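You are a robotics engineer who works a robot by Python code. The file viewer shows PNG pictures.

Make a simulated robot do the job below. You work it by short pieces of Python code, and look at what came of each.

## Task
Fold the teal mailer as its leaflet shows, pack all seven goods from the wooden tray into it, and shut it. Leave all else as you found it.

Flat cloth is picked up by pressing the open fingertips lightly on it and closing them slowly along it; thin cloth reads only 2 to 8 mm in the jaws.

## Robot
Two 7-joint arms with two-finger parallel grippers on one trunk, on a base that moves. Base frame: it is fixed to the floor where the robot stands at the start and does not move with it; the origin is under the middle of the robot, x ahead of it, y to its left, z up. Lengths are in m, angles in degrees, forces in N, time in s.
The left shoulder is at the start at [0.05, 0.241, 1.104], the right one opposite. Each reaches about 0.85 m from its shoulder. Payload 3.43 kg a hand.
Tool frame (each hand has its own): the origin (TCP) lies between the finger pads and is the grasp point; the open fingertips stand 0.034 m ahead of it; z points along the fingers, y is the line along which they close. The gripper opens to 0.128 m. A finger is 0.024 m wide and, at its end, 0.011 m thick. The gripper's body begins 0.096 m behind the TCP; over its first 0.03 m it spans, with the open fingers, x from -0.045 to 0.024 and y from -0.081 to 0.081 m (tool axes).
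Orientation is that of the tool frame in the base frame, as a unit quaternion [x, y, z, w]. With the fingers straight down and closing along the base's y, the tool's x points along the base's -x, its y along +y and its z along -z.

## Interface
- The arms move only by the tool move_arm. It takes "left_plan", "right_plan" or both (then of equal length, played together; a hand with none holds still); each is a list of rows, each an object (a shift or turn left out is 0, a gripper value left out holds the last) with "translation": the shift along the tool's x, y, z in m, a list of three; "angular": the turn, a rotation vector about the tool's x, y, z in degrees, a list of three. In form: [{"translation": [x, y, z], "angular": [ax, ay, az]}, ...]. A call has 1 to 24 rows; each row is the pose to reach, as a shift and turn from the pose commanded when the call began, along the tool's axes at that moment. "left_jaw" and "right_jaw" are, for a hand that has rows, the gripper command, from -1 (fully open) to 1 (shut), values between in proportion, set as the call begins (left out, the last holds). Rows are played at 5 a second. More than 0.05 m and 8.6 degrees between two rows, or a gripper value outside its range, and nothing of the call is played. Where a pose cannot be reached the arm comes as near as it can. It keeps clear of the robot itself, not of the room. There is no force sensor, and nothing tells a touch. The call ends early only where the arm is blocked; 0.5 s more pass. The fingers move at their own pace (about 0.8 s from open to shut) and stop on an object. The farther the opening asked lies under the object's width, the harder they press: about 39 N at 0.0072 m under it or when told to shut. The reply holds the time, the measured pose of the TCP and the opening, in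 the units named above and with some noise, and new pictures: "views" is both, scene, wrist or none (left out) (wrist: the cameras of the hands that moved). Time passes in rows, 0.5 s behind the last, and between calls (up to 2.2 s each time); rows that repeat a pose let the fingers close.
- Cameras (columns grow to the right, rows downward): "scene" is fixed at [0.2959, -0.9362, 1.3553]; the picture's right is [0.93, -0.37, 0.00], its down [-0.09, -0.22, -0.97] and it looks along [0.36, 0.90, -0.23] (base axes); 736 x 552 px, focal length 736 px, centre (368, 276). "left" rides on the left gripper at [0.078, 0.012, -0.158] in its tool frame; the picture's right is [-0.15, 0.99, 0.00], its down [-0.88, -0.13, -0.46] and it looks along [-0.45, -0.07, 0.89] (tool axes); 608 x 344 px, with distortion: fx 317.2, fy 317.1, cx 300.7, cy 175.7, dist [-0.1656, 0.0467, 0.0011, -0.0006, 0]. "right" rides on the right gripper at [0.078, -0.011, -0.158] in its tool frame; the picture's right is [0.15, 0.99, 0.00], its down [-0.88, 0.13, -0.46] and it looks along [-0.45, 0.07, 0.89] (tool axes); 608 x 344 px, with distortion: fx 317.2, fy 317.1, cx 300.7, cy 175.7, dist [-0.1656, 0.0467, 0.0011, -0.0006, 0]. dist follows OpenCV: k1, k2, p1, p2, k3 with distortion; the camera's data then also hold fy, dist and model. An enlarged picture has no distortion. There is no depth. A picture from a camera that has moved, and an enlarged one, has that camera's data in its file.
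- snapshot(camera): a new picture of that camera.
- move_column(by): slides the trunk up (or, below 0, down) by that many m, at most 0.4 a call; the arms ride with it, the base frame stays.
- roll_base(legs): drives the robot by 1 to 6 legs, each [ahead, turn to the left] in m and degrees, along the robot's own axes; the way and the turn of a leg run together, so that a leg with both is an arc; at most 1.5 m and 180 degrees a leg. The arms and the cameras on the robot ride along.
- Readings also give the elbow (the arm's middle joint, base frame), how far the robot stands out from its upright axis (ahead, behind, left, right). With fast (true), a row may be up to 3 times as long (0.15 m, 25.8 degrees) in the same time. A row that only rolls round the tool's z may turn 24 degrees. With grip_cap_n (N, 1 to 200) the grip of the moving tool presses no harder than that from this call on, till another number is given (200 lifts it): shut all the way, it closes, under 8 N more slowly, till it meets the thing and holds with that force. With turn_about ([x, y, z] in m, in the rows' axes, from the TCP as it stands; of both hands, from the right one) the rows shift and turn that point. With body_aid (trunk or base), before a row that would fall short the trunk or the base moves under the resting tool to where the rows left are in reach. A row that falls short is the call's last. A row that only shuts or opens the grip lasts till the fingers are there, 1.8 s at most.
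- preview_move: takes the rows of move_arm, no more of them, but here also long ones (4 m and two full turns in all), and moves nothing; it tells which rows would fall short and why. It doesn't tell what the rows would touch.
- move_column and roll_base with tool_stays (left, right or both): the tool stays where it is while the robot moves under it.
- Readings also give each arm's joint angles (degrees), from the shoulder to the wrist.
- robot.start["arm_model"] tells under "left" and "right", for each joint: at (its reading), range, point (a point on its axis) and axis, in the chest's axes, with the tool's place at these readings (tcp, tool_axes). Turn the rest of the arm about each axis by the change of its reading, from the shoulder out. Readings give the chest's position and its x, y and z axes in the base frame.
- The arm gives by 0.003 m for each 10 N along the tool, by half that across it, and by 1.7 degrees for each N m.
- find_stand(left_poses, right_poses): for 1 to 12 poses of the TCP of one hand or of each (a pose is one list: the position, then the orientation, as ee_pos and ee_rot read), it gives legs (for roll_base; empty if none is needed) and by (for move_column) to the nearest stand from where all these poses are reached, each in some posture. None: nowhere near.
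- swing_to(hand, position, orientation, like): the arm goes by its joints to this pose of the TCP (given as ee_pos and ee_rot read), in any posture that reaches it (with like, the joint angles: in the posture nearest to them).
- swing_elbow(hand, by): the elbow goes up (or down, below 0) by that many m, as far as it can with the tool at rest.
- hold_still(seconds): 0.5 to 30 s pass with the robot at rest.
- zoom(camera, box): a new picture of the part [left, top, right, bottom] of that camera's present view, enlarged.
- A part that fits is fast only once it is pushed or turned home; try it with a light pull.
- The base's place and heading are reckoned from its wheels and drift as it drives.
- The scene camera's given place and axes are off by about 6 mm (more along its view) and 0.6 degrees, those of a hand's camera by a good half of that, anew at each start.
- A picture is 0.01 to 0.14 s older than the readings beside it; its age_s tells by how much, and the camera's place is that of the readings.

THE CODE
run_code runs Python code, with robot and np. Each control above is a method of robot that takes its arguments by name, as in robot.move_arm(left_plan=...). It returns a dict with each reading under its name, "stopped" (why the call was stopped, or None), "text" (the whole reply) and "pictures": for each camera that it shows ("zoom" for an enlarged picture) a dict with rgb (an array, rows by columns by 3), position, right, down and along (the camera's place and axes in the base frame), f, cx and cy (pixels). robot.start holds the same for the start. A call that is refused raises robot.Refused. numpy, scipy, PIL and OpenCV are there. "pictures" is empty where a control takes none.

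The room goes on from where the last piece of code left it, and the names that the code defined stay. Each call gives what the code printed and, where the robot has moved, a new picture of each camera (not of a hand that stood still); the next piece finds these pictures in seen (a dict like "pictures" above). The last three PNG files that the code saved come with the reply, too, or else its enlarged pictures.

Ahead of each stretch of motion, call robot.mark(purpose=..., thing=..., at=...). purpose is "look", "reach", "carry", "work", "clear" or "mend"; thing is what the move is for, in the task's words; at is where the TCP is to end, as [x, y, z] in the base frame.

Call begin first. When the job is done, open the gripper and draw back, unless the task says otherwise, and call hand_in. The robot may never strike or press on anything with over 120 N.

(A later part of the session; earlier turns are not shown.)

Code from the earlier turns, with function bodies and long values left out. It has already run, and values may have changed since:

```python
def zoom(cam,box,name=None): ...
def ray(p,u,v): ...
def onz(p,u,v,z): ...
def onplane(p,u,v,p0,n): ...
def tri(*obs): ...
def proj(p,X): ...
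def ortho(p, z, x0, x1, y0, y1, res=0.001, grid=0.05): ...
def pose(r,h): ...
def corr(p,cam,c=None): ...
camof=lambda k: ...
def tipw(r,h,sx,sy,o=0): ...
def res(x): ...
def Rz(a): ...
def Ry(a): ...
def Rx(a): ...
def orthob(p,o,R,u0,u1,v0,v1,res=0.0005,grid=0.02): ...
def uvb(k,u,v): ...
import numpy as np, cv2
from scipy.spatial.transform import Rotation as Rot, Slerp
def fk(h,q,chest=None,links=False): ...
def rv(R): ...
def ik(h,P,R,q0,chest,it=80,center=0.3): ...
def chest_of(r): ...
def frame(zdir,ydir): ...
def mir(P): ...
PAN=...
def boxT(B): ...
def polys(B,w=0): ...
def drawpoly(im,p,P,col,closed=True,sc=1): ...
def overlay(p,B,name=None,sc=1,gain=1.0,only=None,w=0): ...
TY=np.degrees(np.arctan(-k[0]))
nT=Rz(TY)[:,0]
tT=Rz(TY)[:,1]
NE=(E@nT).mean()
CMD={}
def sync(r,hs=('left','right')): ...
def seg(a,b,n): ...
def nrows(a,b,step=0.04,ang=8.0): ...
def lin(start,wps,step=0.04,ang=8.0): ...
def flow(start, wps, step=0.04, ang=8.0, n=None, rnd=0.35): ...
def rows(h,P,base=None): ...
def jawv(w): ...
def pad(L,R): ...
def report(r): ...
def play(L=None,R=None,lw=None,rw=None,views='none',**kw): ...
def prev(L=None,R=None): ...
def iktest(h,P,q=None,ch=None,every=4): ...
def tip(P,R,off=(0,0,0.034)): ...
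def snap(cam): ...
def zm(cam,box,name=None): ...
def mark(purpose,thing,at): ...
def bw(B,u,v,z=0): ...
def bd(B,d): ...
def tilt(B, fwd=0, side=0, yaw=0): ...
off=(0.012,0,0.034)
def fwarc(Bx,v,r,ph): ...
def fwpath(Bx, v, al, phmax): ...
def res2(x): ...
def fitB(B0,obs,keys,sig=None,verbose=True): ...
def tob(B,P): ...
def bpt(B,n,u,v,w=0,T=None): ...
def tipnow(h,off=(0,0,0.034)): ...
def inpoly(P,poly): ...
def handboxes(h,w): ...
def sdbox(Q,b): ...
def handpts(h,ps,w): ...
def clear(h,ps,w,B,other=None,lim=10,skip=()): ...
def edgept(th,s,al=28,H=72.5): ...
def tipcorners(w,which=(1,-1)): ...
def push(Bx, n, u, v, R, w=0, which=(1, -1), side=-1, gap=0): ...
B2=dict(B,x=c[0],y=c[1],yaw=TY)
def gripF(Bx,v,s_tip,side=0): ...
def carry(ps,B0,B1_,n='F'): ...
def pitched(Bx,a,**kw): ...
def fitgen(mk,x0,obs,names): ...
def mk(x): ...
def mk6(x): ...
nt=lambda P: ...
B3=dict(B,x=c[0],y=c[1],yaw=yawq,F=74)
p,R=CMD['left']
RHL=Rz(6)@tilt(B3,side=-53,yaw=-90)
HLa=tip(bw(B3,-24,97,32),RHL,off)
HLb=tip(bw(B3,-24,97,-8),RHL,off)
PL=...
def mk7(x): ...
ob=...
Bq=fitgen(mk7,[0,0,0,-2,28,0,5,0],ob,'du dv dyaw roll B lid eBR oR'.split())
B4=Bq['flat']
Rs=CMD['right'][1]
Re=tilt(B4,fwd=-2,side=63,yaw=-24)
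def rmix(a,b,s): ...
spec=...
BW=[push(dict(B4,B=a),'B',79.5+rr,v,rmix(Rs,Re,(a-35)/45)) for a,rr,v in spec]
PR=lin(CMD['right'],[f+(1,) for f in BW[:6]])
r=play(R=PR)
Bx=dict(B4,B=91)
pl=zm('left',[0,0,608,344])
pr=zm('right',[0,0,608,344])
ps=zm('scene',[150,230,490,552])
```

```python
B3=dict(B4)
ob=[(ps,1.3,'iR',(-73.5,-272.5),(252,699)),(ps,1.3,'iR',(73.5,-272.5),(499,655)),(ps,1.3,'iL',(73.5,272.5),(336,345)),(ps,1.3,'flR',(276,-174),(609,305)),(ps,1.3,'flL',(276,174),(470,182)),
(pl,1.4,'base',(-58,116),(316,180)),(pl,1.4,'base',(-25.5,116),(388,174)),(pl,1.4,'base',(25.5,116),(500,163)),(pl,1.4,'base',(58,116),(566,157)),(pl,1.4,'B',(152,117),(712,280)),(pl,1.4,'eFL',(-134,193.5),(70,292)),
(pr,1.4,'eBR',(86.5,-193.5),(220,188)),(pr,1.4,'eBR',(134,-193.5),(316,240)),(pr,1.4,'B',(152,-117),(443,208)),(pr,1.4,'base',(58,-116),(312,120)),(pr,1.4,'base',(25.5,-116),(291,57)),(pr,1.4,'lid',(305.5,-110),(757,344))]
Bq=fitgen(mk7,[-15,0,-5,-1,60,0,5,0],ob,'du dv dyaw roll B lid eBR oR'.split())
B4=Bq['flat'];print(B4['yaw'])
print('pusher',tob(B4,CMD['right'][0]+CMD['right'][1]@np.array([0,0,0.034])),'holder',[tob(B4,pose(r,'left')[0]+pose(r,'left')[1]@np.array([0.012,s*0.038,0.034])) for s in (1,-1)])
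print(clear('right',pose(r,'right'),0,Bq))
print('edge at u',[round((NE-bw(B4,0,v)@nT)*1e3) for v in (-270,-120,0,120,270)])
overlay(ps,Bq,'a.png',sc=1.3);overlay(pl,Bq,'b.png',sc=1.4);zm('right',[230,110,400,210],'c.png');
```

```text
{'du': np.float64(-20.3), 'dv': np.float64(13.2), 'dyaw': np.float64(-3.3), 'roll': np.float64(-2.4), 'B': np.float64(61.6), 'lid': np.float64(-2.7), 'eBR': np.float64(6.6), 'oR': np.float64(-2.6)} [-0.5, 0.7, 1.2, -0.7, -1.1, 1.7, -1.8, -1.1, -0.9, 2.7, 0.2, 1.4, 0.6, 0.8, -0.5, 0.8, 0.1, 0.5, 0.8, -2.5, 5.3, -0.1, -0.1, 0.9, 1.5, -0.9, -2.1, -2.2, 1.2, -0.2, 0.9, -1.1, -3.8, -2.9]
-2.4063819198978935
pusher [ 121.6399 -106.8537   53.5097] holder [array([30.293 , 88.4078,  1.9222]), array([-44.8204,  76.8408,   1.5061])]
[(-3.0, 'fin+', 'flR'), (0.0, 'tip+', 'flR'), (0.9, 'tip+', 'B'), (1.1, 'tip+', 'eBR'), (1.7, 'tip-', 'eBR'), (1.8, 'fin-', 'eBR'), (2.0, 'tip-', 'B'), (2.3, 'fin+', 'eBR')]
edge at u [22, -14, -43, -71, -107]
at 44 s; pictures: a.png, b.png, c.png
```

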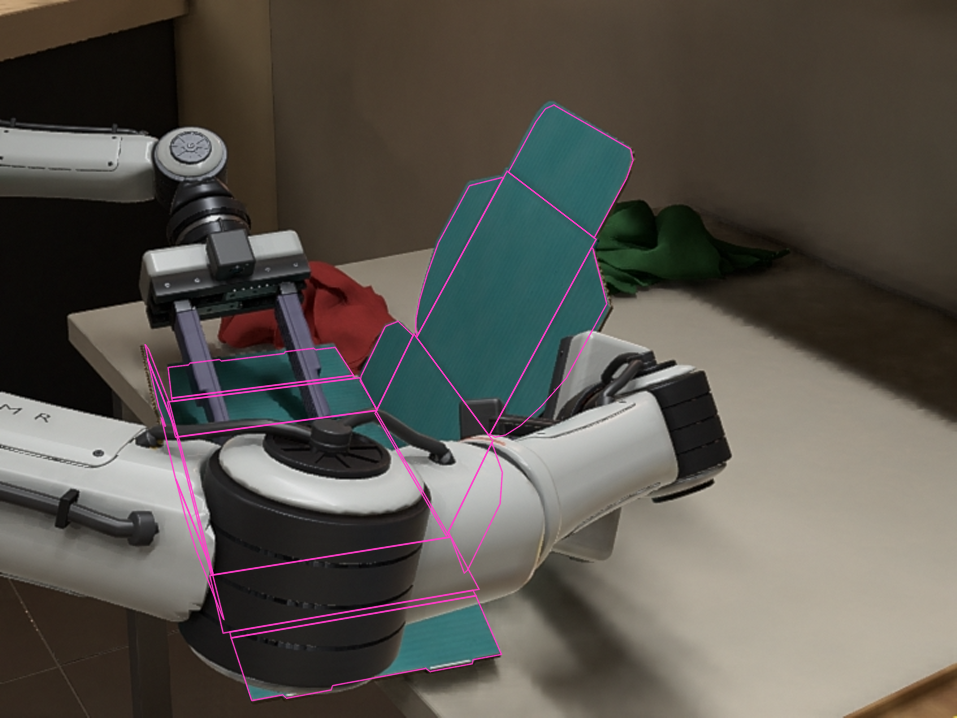

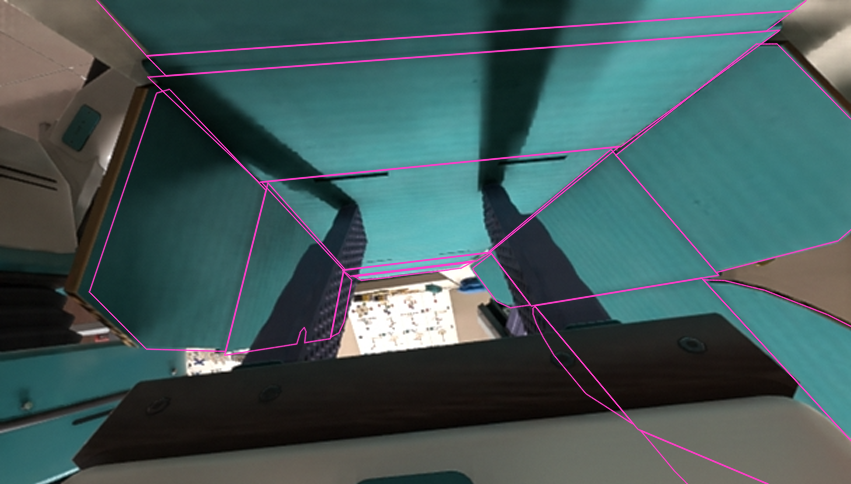

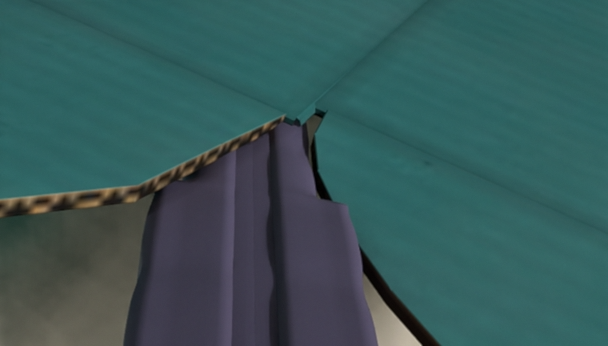

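```python
def Rw(a): return tilt(B4,fwd=-20+max(0,a-63)*0.25,side=68,yaw=-38)
ang=[62,70,78,86,94,101]
BW=[push(dict(B4,B=a),'B',79.5+66,-106,Rw(a)) for a in ang]
for a,f in zip(ang,BW): print(a,tob(B4,f[0]+f[1]@np.array([0,0,0.034])).round(0),clear('right',f,0,dict(B4,B=a,eBR=3),lim=6)[:4],[c for c in clear('left',pose(r,'left'),0.066,dict(B4,B=a),skip=('base','oL'),lim=10) if c[2]!='table'])
t0=CMD['right'][0]+CMD['right'][1]@np.array([0,0,0.034]);t1=BW[0][0]+BW[0][1]@np.array([0,0,0.034])
PR=[tip(t0+(t1-t0)*s,rmix(CMD['right'][1],BW[0][1],s)) for s in (0.25,0.5,0.75,1)]+BW[1:3]
prev(R=PR);iktest('right',PR+BW[3:],every=3)
```

```text
62 [ 123. -105.   49.] [(0.4, 'tip-', 'B'), (1.1, 'tip-', 'eBR'), (2.6, 'tip+', 'B'), (2.9, 'tip+', 'lid')] [(9.4, 'body', 'eFL')]
70 [ 117. -105.   55.] [(1.0, 'tip-', 'B'), (1.5, 'tip-', 'eBR'), (3.6, 'tip+', 'B'), (3.8, 'tip-', 'lid')] [(9.4, 'body', 'eFL')]
78 [ 109. -105.   59.] [(0.6, 'tip-', 'B'), (1.8, 'tip-', 'eBR'), (4.1, 'tip-', 'lid'), (4.6, 'tip-', 'flR')] [(9.4, 'body', 'eFL')]
86 [ 101. -105.   63.] [(-0.1, 'tip-', 'B'), (1.9, 'tip-', 'eBR'), (3.8, 'tip-', 'lid'), (4.4, 'tip-', 'flR')] [(9.4, 'body', 'eFL')]
94 [  91. -105.   65.] [(0.7, 'tip-', 'B'), (2.1, 'tip-', 'eBR'), (2.9, 'tip-', 'lid'), (3.6, 'tip-', 'flR')] [(7.6, 'body', 'flL'), (9.4, 'body', 'eFL')]
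101 [  83. -105.   66.] [(0.3, 'tip-', 'B'), (1.8, 'tip-', 'lid'), (2.5, 'tip-', 'eBR'), (2.6, 'tip-', 'flR')] [(-2.7, 'body', 'flL'), (9.4, 'body', 'eFL'), (9.6, 'house', 'flL')]
every row is in reach
0 [  70.   37.  -79.   64.  -39.   60. -143.] e 0.0000 a 0.0 margin 29 elbow [ 0.41 -0.35  1.02]
3 [  68.   21.  -66.   33.  -44.   86. -142.] e 0.0000 a 0.0 margin 29 elbow [ 0.42 -0.27  1.  ]
6 [  59.   33.  -58.   62.  -51.   72. -129.] e 0.0000 a 0.0 margin 43 elbow [ 0.4  -0.33  0.98]
8 [  54.   38.  -54.   75.  -56.   64. -123.] e 0.0000 a 0.0 margin 49 elbow [ 0.38 -0.36  0.96]
at 44 s; pictures: scene
```

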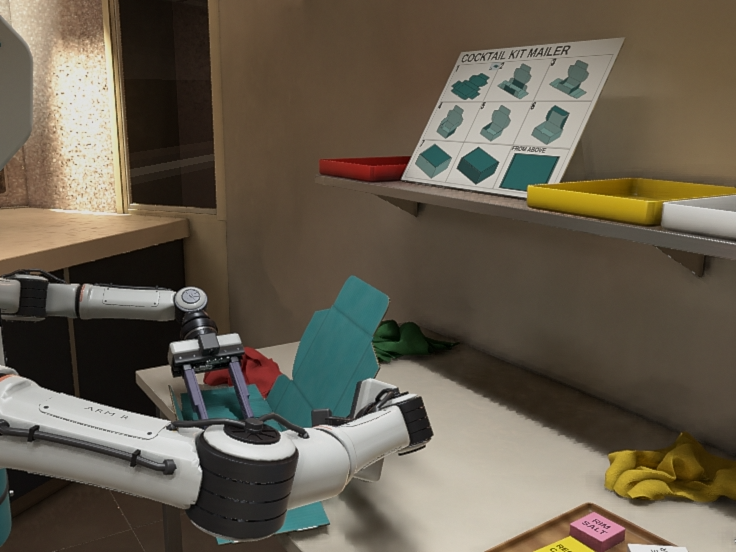

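```python
mark('mend','back wall of the teal mailer',PR[-1][0])
r=play(R=PR)
Bx=dict(B4,B=78)
pl=zm('left',[0,0,608,344]);pr=zm('right',[0,0,608,344]);ps=zm('scene',[150,230,490,552])
overlay(ps,Bx,'a.png',sc=1.3);overlay(pl,Bx,'b.png',sc=1.4);overlay(pr,Bx,'c.png',sc=1.4);
```

```text
left pos [0.5005 0.2733 0.8345] err mm [ 2.3 -0.4  9. ] deg [-0.9 -0.3  0.1] w 0.0656 q [60.6, 50.5, -67.9, 76.7, 126.5, -71.6, -83.4]
right pos [0.6192 0.026  0.8741] err mm [-0.4 -3.2 -0.9] deg [-0.2 -0.1 -0.2] w 0.0001 q [73.3, 33.6, -86.3, 54.3, -26.4, 69.3, -141.5]
t 45.6 stopped None chest [0.0389, 0.0025, 1.1038]
at 46 s; pictures: scene, right, a.png, b.png, c.png
```

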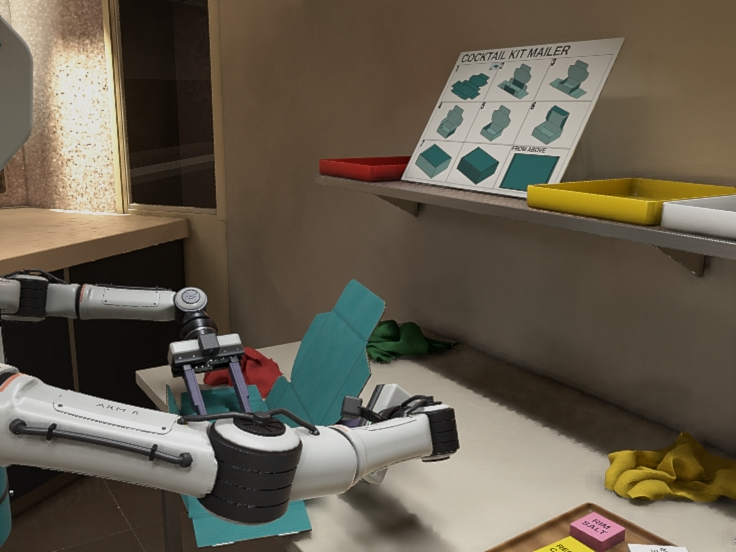

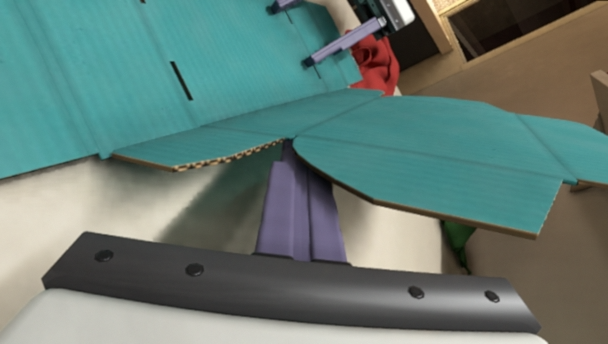

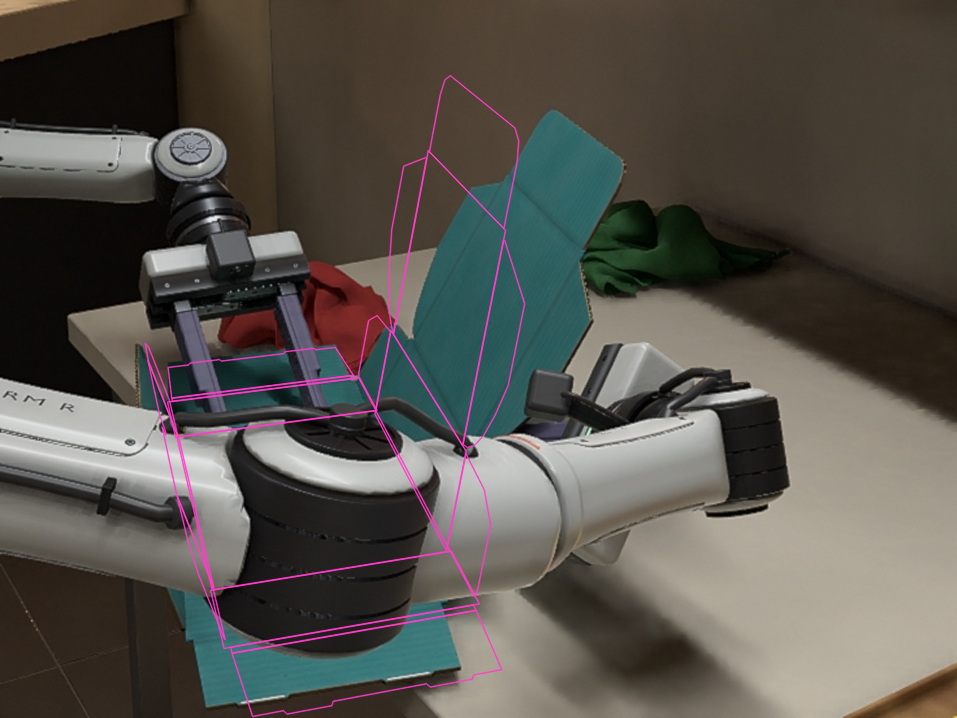

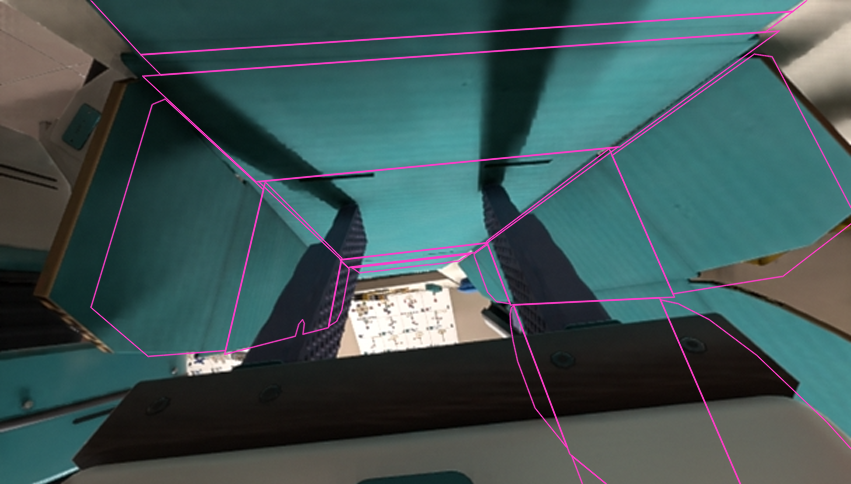

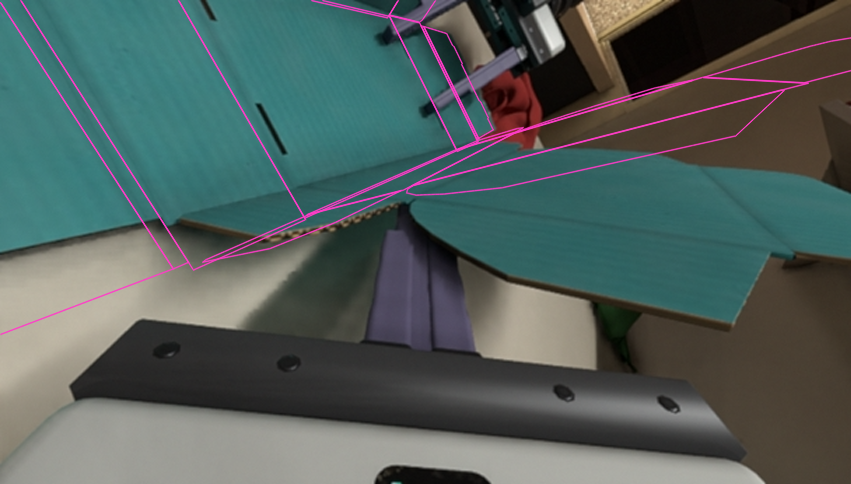

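```python
B3=dict(B4)
ob=[(ps,1.3,'iR',(-73.5,-272.5),(206,706)),(ps,1.3,'iR',(73.5,-272.5),(459,669)),(ps,1.3,'iL',(73.5,272.5),(336,347)),(ps,1.3,'flR',(276,-174),(591,317)),(ps,1.3,'flL',(276,174),(472,188)),
(pl,1.4,'base',(-25.5,116),(374,175)),(pl,1.4,'base',(25.5,116),(486,166)),(pl,1.4,'base',(58,116),(551,161)),(pl,1.4,'B',(152,117),(692,280)),(pl,1.4,'eFL',(-134,193.5),(38,295)),
(pr,1.4,'eBR',(86.5,-193.5),(180,221)),(pr,1.4,'eBR',(134,-193.5),(268,239)),(pr,1.4,'base',(58,-116),(285,153)),(pr,1.4,'base',(25.5,-116),(258,103)),(pr,1.4,'flR',(276,-174),(732,324))]
Bq=fitgen(mk7,[-15,0,-5,-2,60,0,5,0],ob,'du dv dyaw roll B lid eBR oR'.split())
B4=Bq['flat'];print(B4['yaw'],nt(bw(B4,0,0)))
print('pusher',tob(B4,CMD['right'][0]+CMD['right'][1]@np.array([0,0,0.034])),'holder',[tob(B4,pose(r,'left')[0]+pose(r,'left')[1]@np.array([0.012,s*0.038,0.034])) for s in (1,-1)])
print('edge at u',[round((NE-bw(B4,0,v)@nT)*1e3/np.cos(np.radians(TY-B4['yaw']))) for v in (-270,-120,0,120,270)])
```

```text
{'du': np.float64(-11.7), 'dv': np.float64(0.8), 'dyaw': np.float64(-2.6), 'roll': np.float64(-2.0), 'B': np.float64(60.5), 'lid': np.float64(-3.8), 'eBR': np.float64(-1.1), 'oR': np.float64(-2.4)} [0.7, 1.1, 2.1, -1.2, 0.1, 0.9, -0.8, 0.8, 1.3, 2.5, -0.6, 0.2, -1.2, 0.2, -0.7, 0.0, -0.1, -1.5, 2.9, 0.3, 2.3, 0.2, -0.5, -0.7, 0.7, -0.8, 0.7, -1.5, -2.3, -2.6]
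-5.0264292847029335 [0.519 0.07  0.804]
pusher [ 125.4863 -100.5951   59.2781] holder [array([37.6983, 89.8678,  1.3996]), array([-36.7799,  74.7369,   1.1711])]
edge at u [47, 2, -33, -68, -112]
at 46 s; pictures: none, as the robot has not moved
```

```python
Ra=tilt(B4,fwd=-14,side=62,yaw=-28);Rb=tilt(B4,fwd=-10,side=60,yaw=-22)
W=[tip(bw(B4,143,-105,42),Ra),tip(bw(B4,156,-112,25),Rb),tip(bw(B4,165,-190,27),Rb),tip(bw(B4,160,-262,55),tilt(B4,fwd=-6,side=60,yaw=-24))]
PR=lin(CMD['right'],[W[0]+(2,),W[1]+(2,)])+flow(W[1],W[2:],step=0.03)
for x in PR: print(tob(B4,x[0]+x[1]@np.array([0,0,0.034])).round(0),clear('right',x,0,dict(B4,B=31),lim=8)[:3],nt(min((P[P[:,2].argmin()] for P in handpts('right',x,0).values()),key=lambda a:a[2])))
prev(R=PR);
print(clear('right',PR[-1],0,dict(B2,B=31),lim=30))
```

```text
[ 134. -103.   51.] [(0.1, 'tip-', 'B'), (0.8, 'tip-', 'lid'), (1.2, 'tip-', 'flR')] [ 0.606 -0.223  0.824]
[ 143. -105.   42.] [(-6.7, 'tip-', 'flR'), (-4.9, 'tip+', 'lid'), (-4.5, 'tip+', 'flR')] [ 0.615 -0.229  0.823]
[ 149. -108.   33.] [(-6.9, 'tip-', 'flR'), (-6.5, 'tip+', 'flR'), (-6.4, 'fin-', 'flR')] [ 0.62  -0.234  0.817]
[ 156. -112.   25.] [(-9.9, 'fin+', 'flR'), (-5.4, 'tip+', 'flR'), (-2.1, 'tip-', 'flR')] [ 0.626 -0.24   0.812]
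[ 159. -138.   26.] [(-0.8, 'tip+', 'flR'), (-0.7, 'fin+', 'flR')] [ 0.621 -0.265  0.813]
[ 162. -164.   26.] [] [ 0.617 -0.291  0.813]
[ 164. -189.   29.] [] [ 0.61  -0.316  0.816]
[ 163. -214.   36.] [] [ 0.6   -0.339  0.824]
[ 162. -238.   46.] [] [ 0.588 -0.362  0.833]
[ 160. -262.   55.] [] [ 0.575 -0.384  0.843]
every row is in reach
[]
at 46 s; pictures: scene
```

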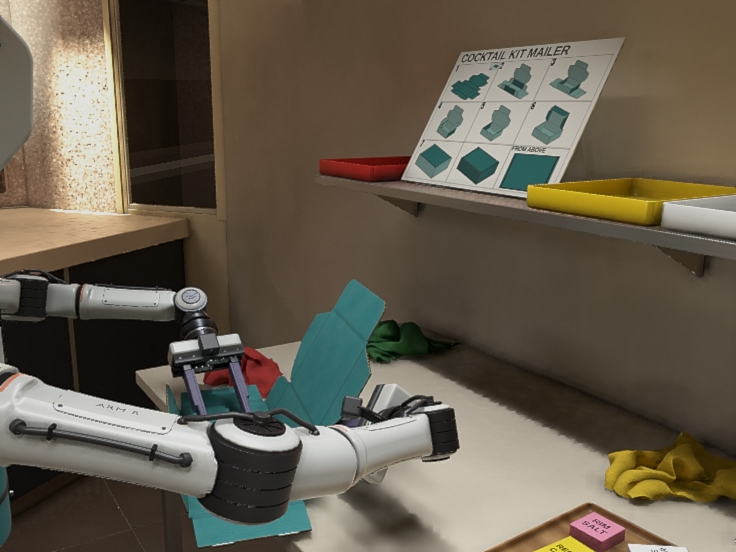

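```python
mark('mend','back wall of the teal mailer',PR[-1][0])
r=play(R=PR)
Bx=dict(B4,B=30)
pl=zm('left',[0,0,608,344]);pr=zm('right',[0,0,608,344]);ps=zm('scene',[150,230,490,552])
overlay(ps,Bx,'a.png',sc=1.3);overlay(pl,Bx,'b.png',sc=1.4);overlay(pr,Bx,'c.png',sc=1.4);
```

```text
left pos [0.4996 0.273  0.8326] err mm [ 1.4 -0.7  7.1] deg [-0.8 -0.1 -0.2] w 0.0656 q [60.6, 50.3, -68.1, 76.7, 126.2, -71.4, -83.3]
right pos [ 0.6314 -0.1346  0.8765] err mm [-1.2 -1.2  1.1] deg [ 0.1 -0.1  0.1] w 0.0001 q [73.7, 56.6, -84.9, 67.7, -32.8, 66.9, -152.7]
t 48.9 stopped None chest [0.0384, 0.0026, 1.1045]
at 49 s; pictures: scene, right, a.png, b.png, c.png
```

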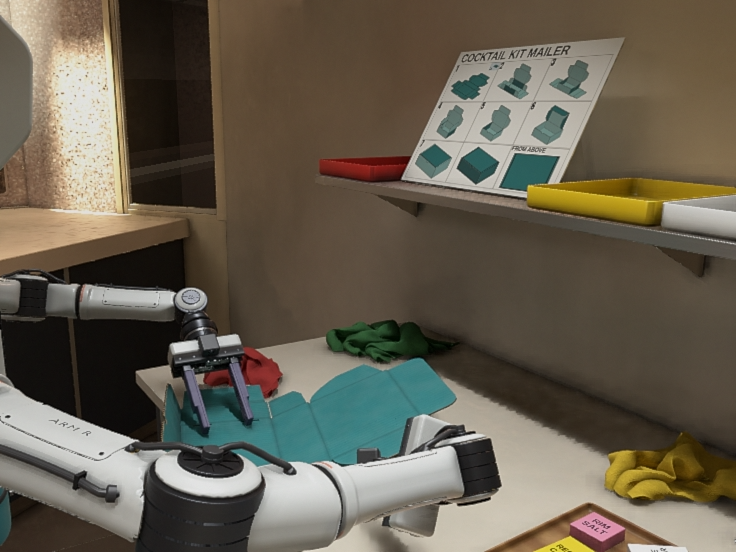

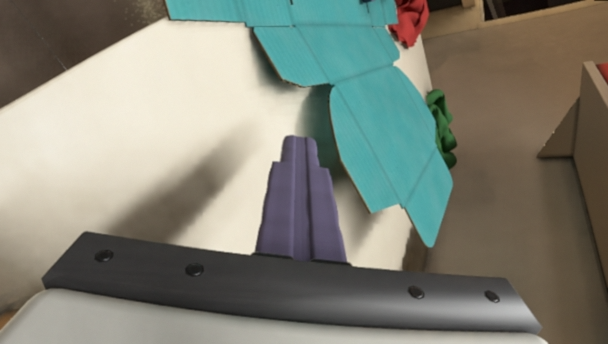

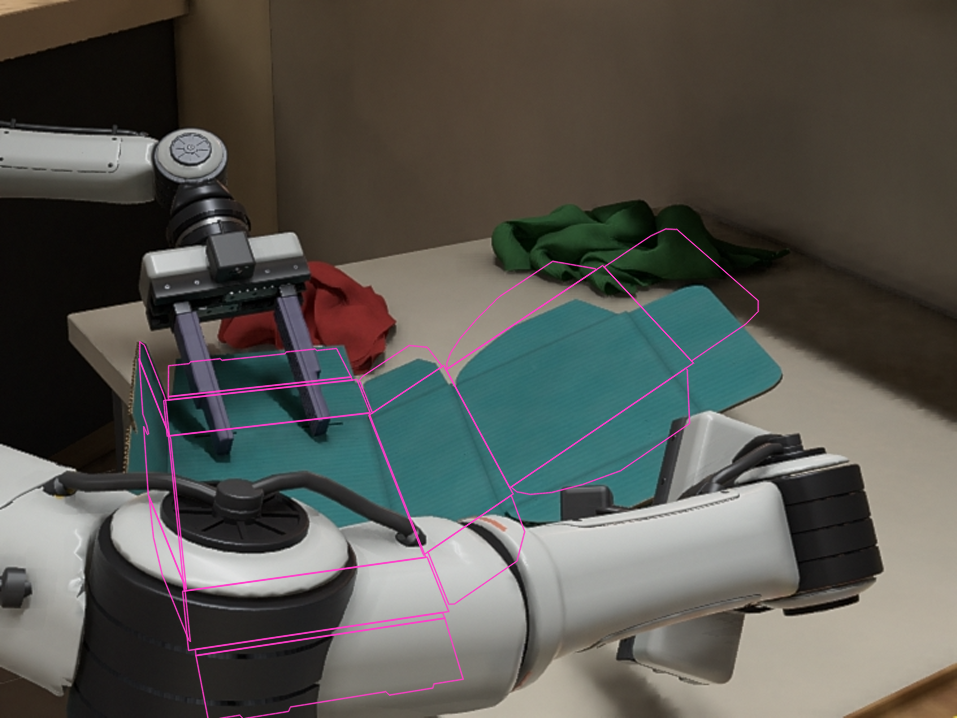

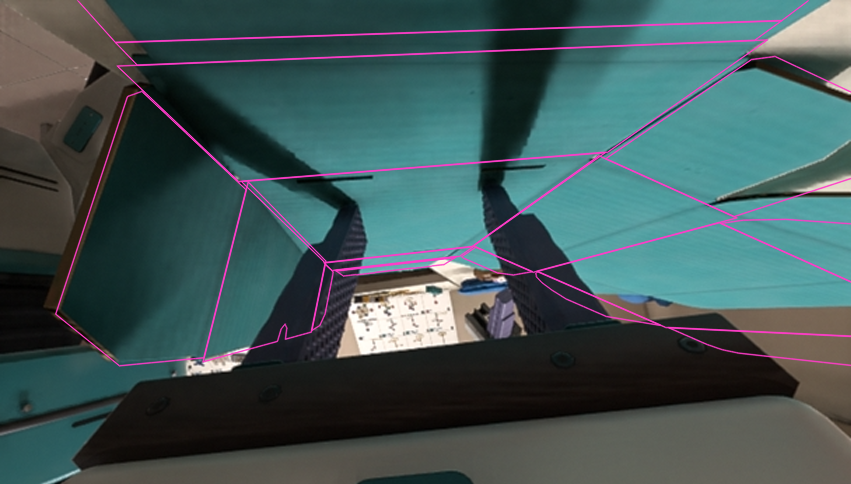

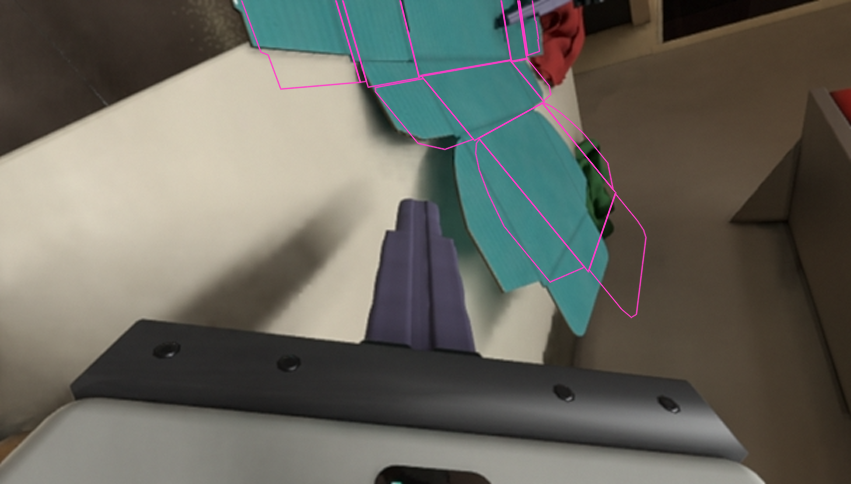

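```python
ob=[(ps,1.3,'iL',(73.5,272.5),(344,346)),(ps,1.3,'flL',(276,174),(577,299)),(ps,1.3,'tuck',(368,-95),(781,378)),(ps,1.3,'B',(152,117),(454,383)),(ps,1.3,'base',(58,116),(342,423)),
(pl,1.4,'base',(-58,116),(297,182)),(pl,1.4,'base',(-25.5,116),(372,177)),(pl,1.4,'base',(58,116),(545,166)),(pl,1.4,'B',(152,117),(712,203)),(pl,1.4,'eFL',(-134,193.5,-1.5),(50,308)),
(pr,1.4,'eBR',(134,-193.5),(398,128)),(pr,1.4,'iR',(73.5,-272.5),(252,47)),(pr,1.4,'flR',(276,-174),(505,291)),(pr,1.4,'B',(152,-117),(459,137)),(pr,1.4,'base',(58,-116),(409,30))]
B=fitB(dict(B4,B=22,lid=0,F=74),ob,['x','y','yaw','B','lid','F'])
print(nt(bw(B,0,0)),'edge at u',[round((NE-bw(B,0,v)@nT)*1e3/np.cos(np.radians(TY-B['yaw']))) for v in (-270,-120,0,120,270)])
c=nT*(NE+0.0545)+tT*0.015;B2=dict(B,x=c[0],y=c[1],yaw=TY)
GL=gripF(B,55,26,side=-15);GLup=gripF(B,62,95,side=-22)
p,R=CMD['left']
PL=flow(CMD['left'],[(p+[0,0,0.07],rmix(R,GL[1],0.25)),(GLup[0]+[0,0,0.008]+bd(B,[0.012,0,0]),GLup[1]),GL],step=0.03,rnd=0.3)
for x in PL: print(clear('left',x,0.05,B,lim=10)[:2],end=' ')
prev(L=PL);q=iktest('left',PL+[carry(GL,B,B2)],every=5)
```

```text
{'x': 488.0, 'y': 168.4, 'yaw': -8.0, 'B': 20.9, 'lid': -1.5, 'F': 72.2} res mm [1.0, 3.8, -0.7, 0.8, -0.6, -0.9, -1.8, -0.5, 1.0, -0.4, 0.2, 0.6, 0.5, 0.6, 0.2, 0.7, 1.1, 0.5, -0.0, 0.2, -1.2, 0.7, 1.5, 0.2, -1.7, -1.2, -1.6, -1.9, -0.6, 1.6]
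[0.512 0.069 0.804] edge at u [70, 17, -25, -68, -120]
[] [] [] [] [(5.9, 'tip-', 'F')] [] [] [] every row is in reach
0 [ 61.  51. -64.  81. 119. -73. -78.] e 0.0000 a 0.0 margin 42 elbow [0.18 0.51 1.01]
5 [ 71.  66. -64. 125.  95. -75. -55.] e 0.0000 a 0.0 margin 19 elbow [0.12 0.55 1.07]
8 [ 72.  43. -77. 128.  65. -81.  -9.] e 0.0000 a 0.0 margin 16 elbow [0.23 0.49 1.04]
at 49 s; pictures: scene
```

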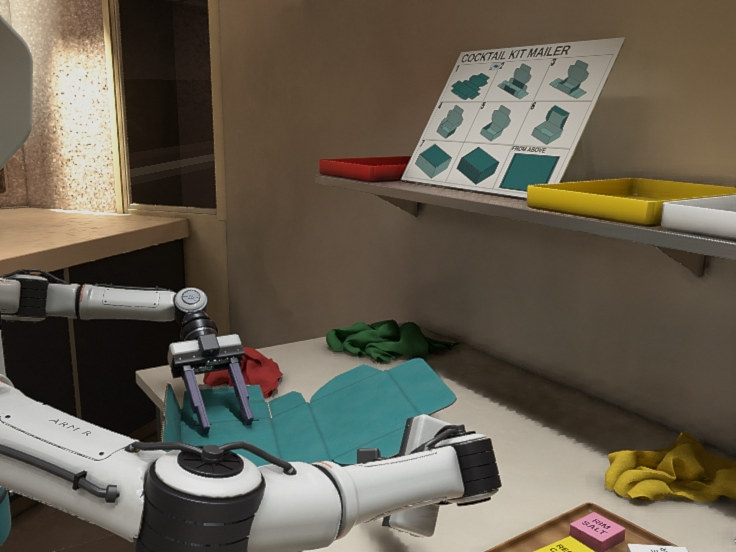

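```python
PL=flow(CMD['left'],[(p+[0,0,0.08],rmix(R,GL[1],0.25)),(GLup[0]+[0,0,0.02]+bd(B,[0.008,0,0]),GLup[1]),GL],step=0.032,rnd=0.3)
mark('mend','teal mailer',GL[0])
r=play(L=PL,lw=0.05)
overlay(zm('left',[0,0,608,344]),B,'a.png',sc=1.2)
if not r['stopped']:
    r=play(L=[CMD['left']],lw=0.0)
    if 0.0012<r['left_grip_width']<0.005:
        G2=carry(GL,B,B2)
        PL=flow(CMD['left'],[(GL[0]+[0,0,0.005],GL[1]),(G2[0]+[0,0,0.005],G2[1]),G2],step=0.015,ang=3,rnd=0.1)
        mark('carry','teal mailer',G2[0])
        r=play(L=PL);B=dict(B2)
        pl=zm('left',[0,0,608,344]);pr=zm('right',[0,0,608,344])
        overlay(pl,B2,'b.png',sc=1.4);overlay(pr,B2,'c.png',sc=1.4);
```

```text
left pos [0.4015 0.2439 0.8569] err mm [ 0.7 -0.9 -1. ] deg [-0.1  0.  -0.2] w 0.0495 q [72.9, 62.6, -77.2, 127.4, 81.1, -69.5, -47.9]
right pos [ 0.6323 -0.1336  0.8751] err mm [-0.3 -0.2 -0.3] deg [ 0.1 -0.1  0.1] w 0.0001 q [73.6, 56.6, -84.9, 67.6, -32.8, 66.9, -152.8]
t 51.2 stopped None chest [0.0408, 0.0036, 1.1043]
left pos [0.4012 0.2441 0.8566] err mm [ 0.4 -0.7 -1.3] deg [-0.1 -0.1 -0.2] w 0.0 q [72.8, 62.7, -77.2, 127.5, 81.0, -69.5, -47.8]
right pos [ 0.6323 -0.1336  0.8748] err mm [-0.3 -0.2 -0.6] deg [0.  0.  0.2] w 0.0001 q [73.6, 56.6, -84.8, 67.6, -32.7, 66.9, -152.8]
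t 52.3 stopped None chest [0.0409, 0.0037, 1.1043]
at 52 s; pictures: scene, left, a.png
```

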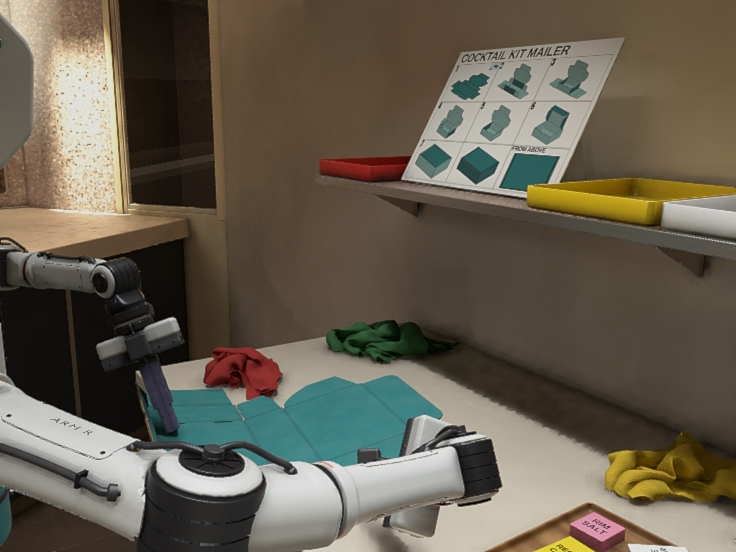

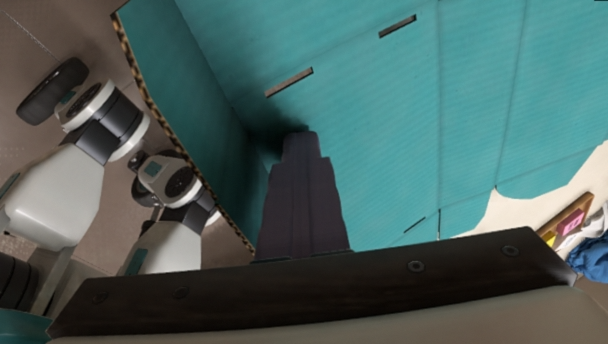

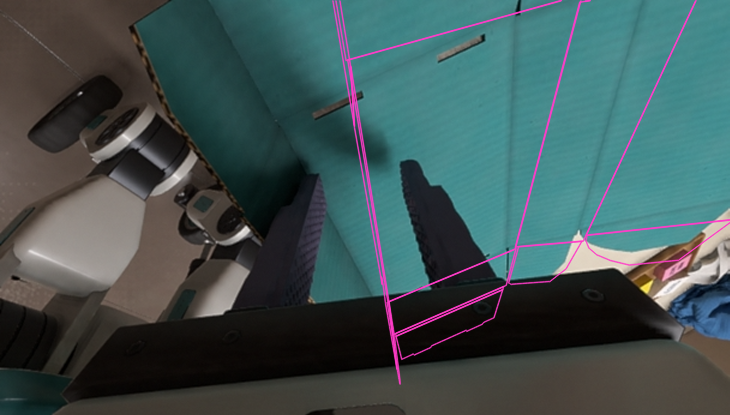

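```python
pl=zm('left',[0,0,608,344],'a.png');pr=zm('right',[0,0,608,344],'b.png');ps=zm('scene',[110,320,460,552],'c.png')
```

```text
at 52 s; pictures: a.png, b.png, c.png
```

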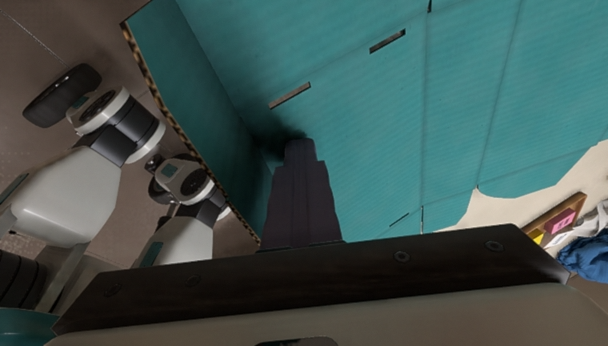

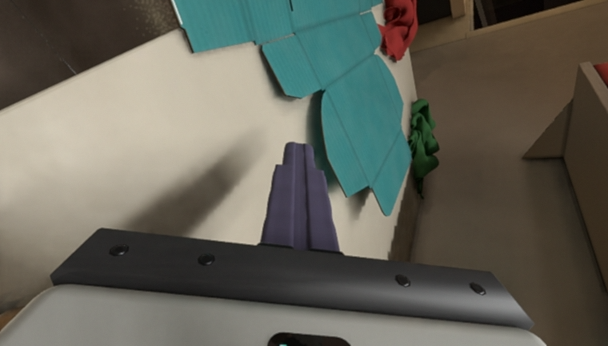

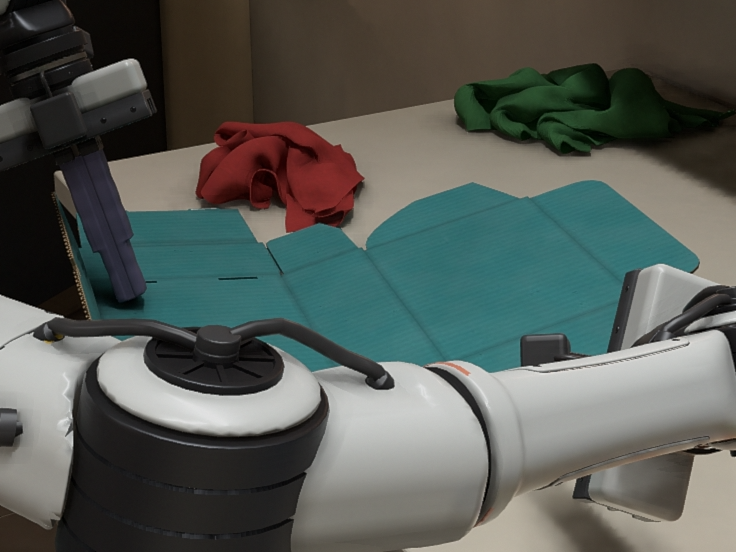

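```python
def rocked(b,a):
    piv=bw(b,79,0,-3);M=Rz(b['yaw'])@Ry(a)@Rz(-b['yaw']);c=M@(bw(b,0,0,0)-piv)+piv
    return dict(b,x=c[0],y=c[1],z=c[2],R=M@Rz(b['yaw']),flat=b)
B3=dict(B)
def mk8(x):
    c=bw(B3,x[0],x[1]);return rocked(dict(B3,x=c[0],y=c[1],yaw=B3['yaw']+x[2],B=x[4],F=x[5],lid=-1),x[3])
ob=[(ps,1,'iL',(73.5,272.5),(240,209)),(ps,1,'flL',(276,174),(472,182)),(ps,1,'tuck',(368,-95),(699,262)),(ps,1,'B',(152,117),(365,249)),(ps,1,'base',(58,116),(258,278)),
(pl,1,'base',(-58,116),(269,106)),(pl,1,'base',(-25.5,116),(311,85)),(pl,1,'base',(25.5,116),(370,51)),(pl,1,'base',(58,116),(405,32)),(pl,1,'B',(152,-117),(477,187)),(pl,1,'eFL',(-134,193.5,-1.5),(122,24)),
(pr,1,'eBR',(134,-193.5),(287,95)),(pr,1,'iR',(73.5,-272.5),(193,53)),(pr,1,'flR',(276,-174),(349,196)),(pr,1,'B',(152,-117),(325,91))]
Bq=fitgen(mk8,[-20,0,0,10,21,73],ob,'du dv dyaw rock B F'.split());B=Bq['flat']
print(nt(bw(B,0,0)),B['yaw'],'edge at u',[round((NE-bw(B,0,v)@nT)*1e3/np.cos(np.radians(TY-B['yaw']))) for v in (-270,-120,0,120,270)])
print(clear('left',CMD['left'],0,Bq,lim=25),tob(B,CMD['left'][0]+CMD['left'][1]@np.array([0,0,0.034])))
for a in (0,10,21): print(a,tob(B,bpt(rocked(B,a),'F',-152,55)).round(0))
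A={n:abs(cv2.contourArea(np.array(PAN[n][3],np.float32))) for n in PAN}
def com(b):
    T=boxT(b);s=0
    for n in PAN:
        M=cv2.moments(np.array(PAN[n][3],np.float32));s=s+A[n]*(T[n][0]@np.array([M['m10']/M['m00'],M['m01']/M['m00'],0])/1e3+T[n][1])
    return s/sum(A.values())
print(sum(A.values())/1e6,tob(B,com(B)),tob(B,com(rocked(B,21))))
```

```text
{'du': np.float64(-27.3), 'dv': np.float64(-10.1), 'dyaw': np.float64(9.2), 'rock': np.float64(3.9), 'B': np.float64(15.0), 'F': np.float64(65.3)} [-1.1, 2.8, 1.3, 0.4, -0.7, -0.8, -1.3, -1.5, 0.6, 0.1, 0.6, -1.1, -0.6, -1.3, 0.5, 0.5, 2.3, 0.2, 1.7, 0.6, 0.6, 1.5, -1.1, -0.3, 2.5, 0.0, -1.7, -0.7, -1.8, -2.6]
[0.483 0.068 0.804] 1.231785050285671 edge at u [54, 27, 5, -16, -43]
[(7.8, 'tip-', 'base'), (12.0, 'tip+', 'base'), (16.3, 'fin-', 'F'), (19.2, 'tip-', 'F'), (24.9, 'fin-', 'eFL')] [-48.5622  73.5953  23.1354]
0 [-108.   55.   65.]
10 [-93.  55.  96.]
21 [-71.  55. 127.]
0.19896037724063761 [78.5423  0.     18.5678] [86.3019  0.     17.2993]
at 52 s; pictures: none, as the robot has not moved
```

```python
overlay(ps,Bq,'a.png',sc=1.4);overlay(pl,Bq,'b.png',sc=1.6);overlay(pr,Bq,'c.png',sc=1.6);
```

```text
at 52 s; pictures: a.png, b.png, c.png
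```

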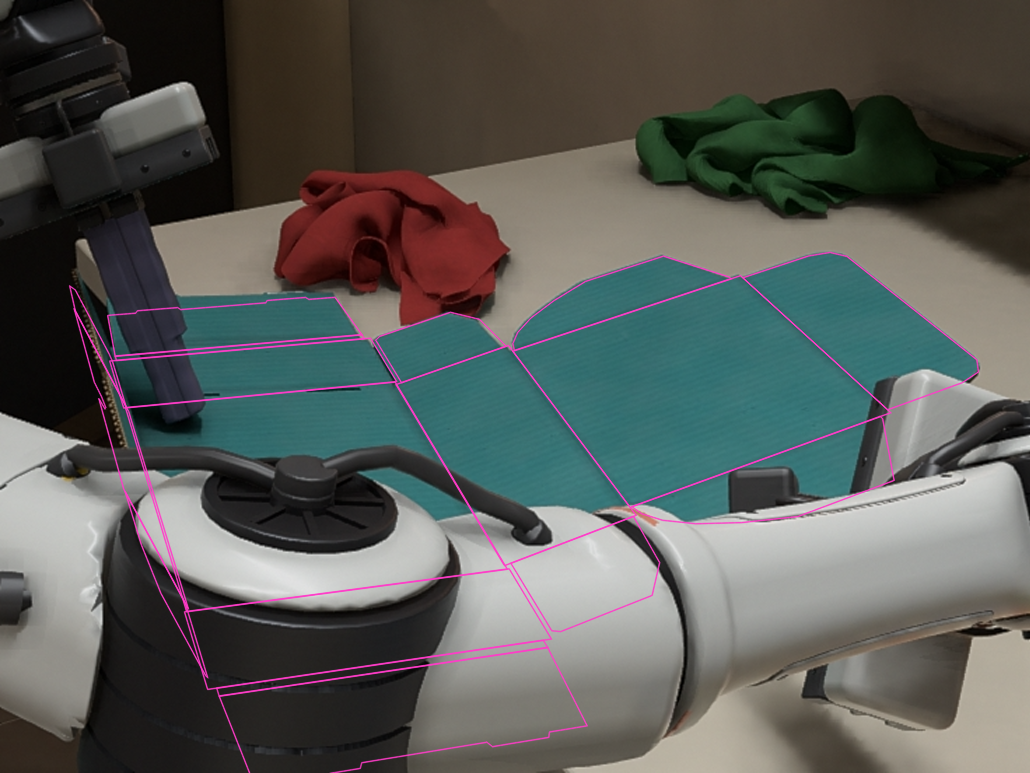

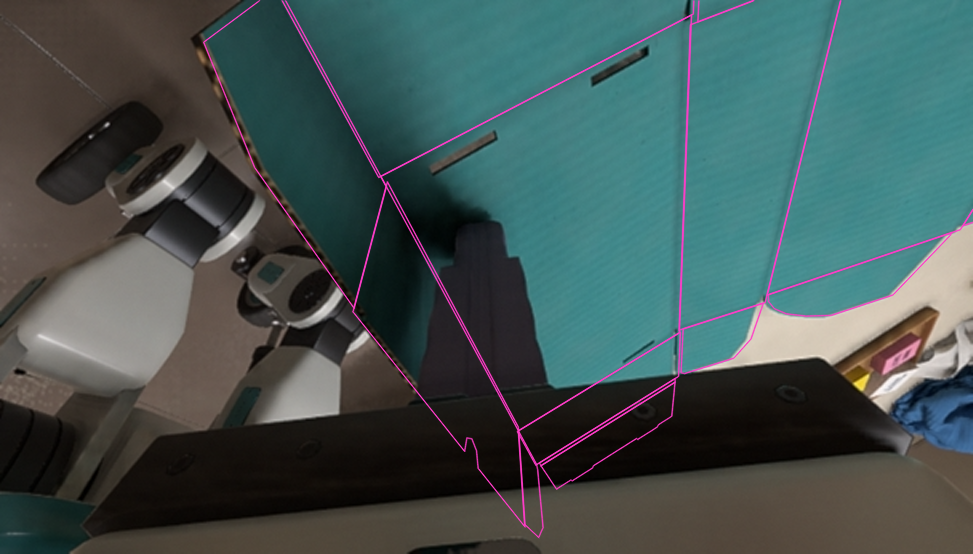

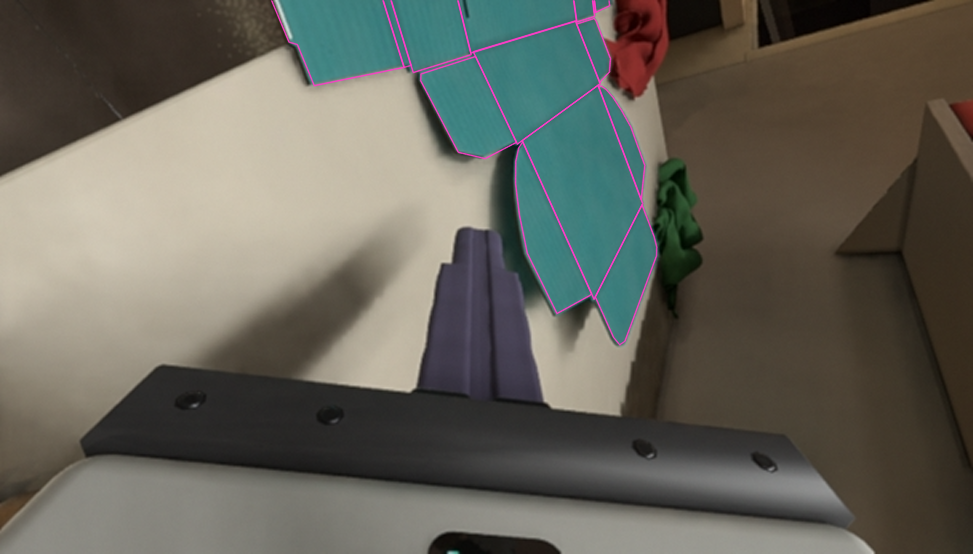

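```python
B['B']=19;B['F']=70
Br=rocked(B,19)
over=gripF(Br,55,108,side=-15)
p,R=CMD['left'];t0=p+R@np.array([0,0,0.034])
W=[tip(bw(B,-22,70,62),tilt(B,fwd=4,side=-15,yaw=-90)),tip(bw(B,-22,66,150),tilt(B,fwd=0,side=-15,yaw=-90)),over]
PL=flow(CMD['left'],W,step=0.025,rnd=0.3)
for i,x in enumerate(PL): print(tob(B,x[0]+x[1]@np.array([0,0,0.034])).round(0),clear('left',x,0.0 if i<5 else 0.06,rocked(B,min(19,8+i*8)),lim=12)[:2])
prev(L=PL);
```

```text
[-37.  72.  40.] []
[-26.  71.  57.] []
[-22.  69.  80.] []
[-22.  68. 103.] []
[-22.  67. 126.] []
[-29.  65. 148.] []
[-50.  60. 154.] []
[-72.  55. 157.] []
every row is in reach
at 52 s; pictures: scene
```

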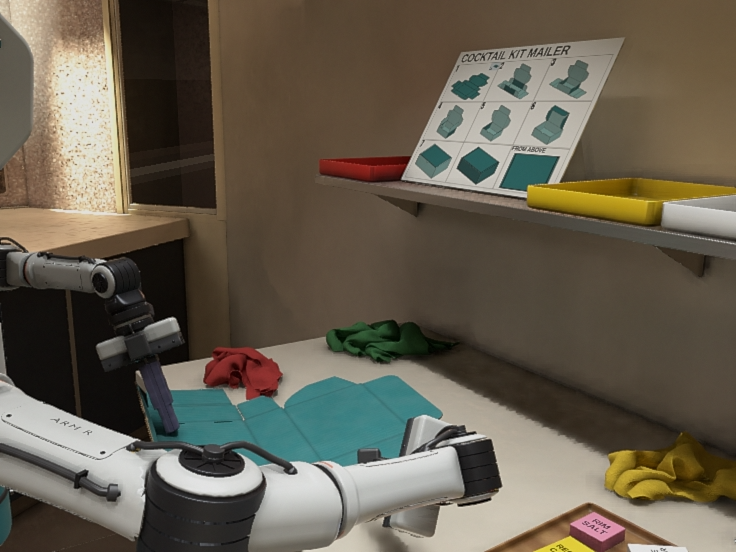

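```python
mark('mend','front wall of the teal mailer',over[0])
r=play(L=PL)
pl=zm('left',[0,0,608,344]);pr=zm('right',[0,0,608,344]);ps=zm('scene',[110,320,460,552])
overlay(ps,Br,'a.png',sc=1.4);overlay(pl,Br,'b.png',sc=1.6);overlay(pr,Br,'c.png',sc=1.4);
```

```text
left pos [0.3866 0.2244 0.9934] err mm [ 0.8  0.2 -0.3] deg [ 0.1 -0.   0.2] w 0.0 q [92.6, 49.7, -70.3, 115.4, 108.3, -95.4, -30.4]
right pos [ 0.6324 -0.1335  0.8747] err mm [-0.2 -0.1 -0.7] deg [0.  0.  0.2] w 0.0001 q [73.6, 56.6, -84.8, 67.6, -32.7, 66.9, -152.8]
t 54.4 stopped None chest [0.041, 0.0037, 1.104]
at 54 s; pictures: scene, left, a.png, b.png, c.png
```

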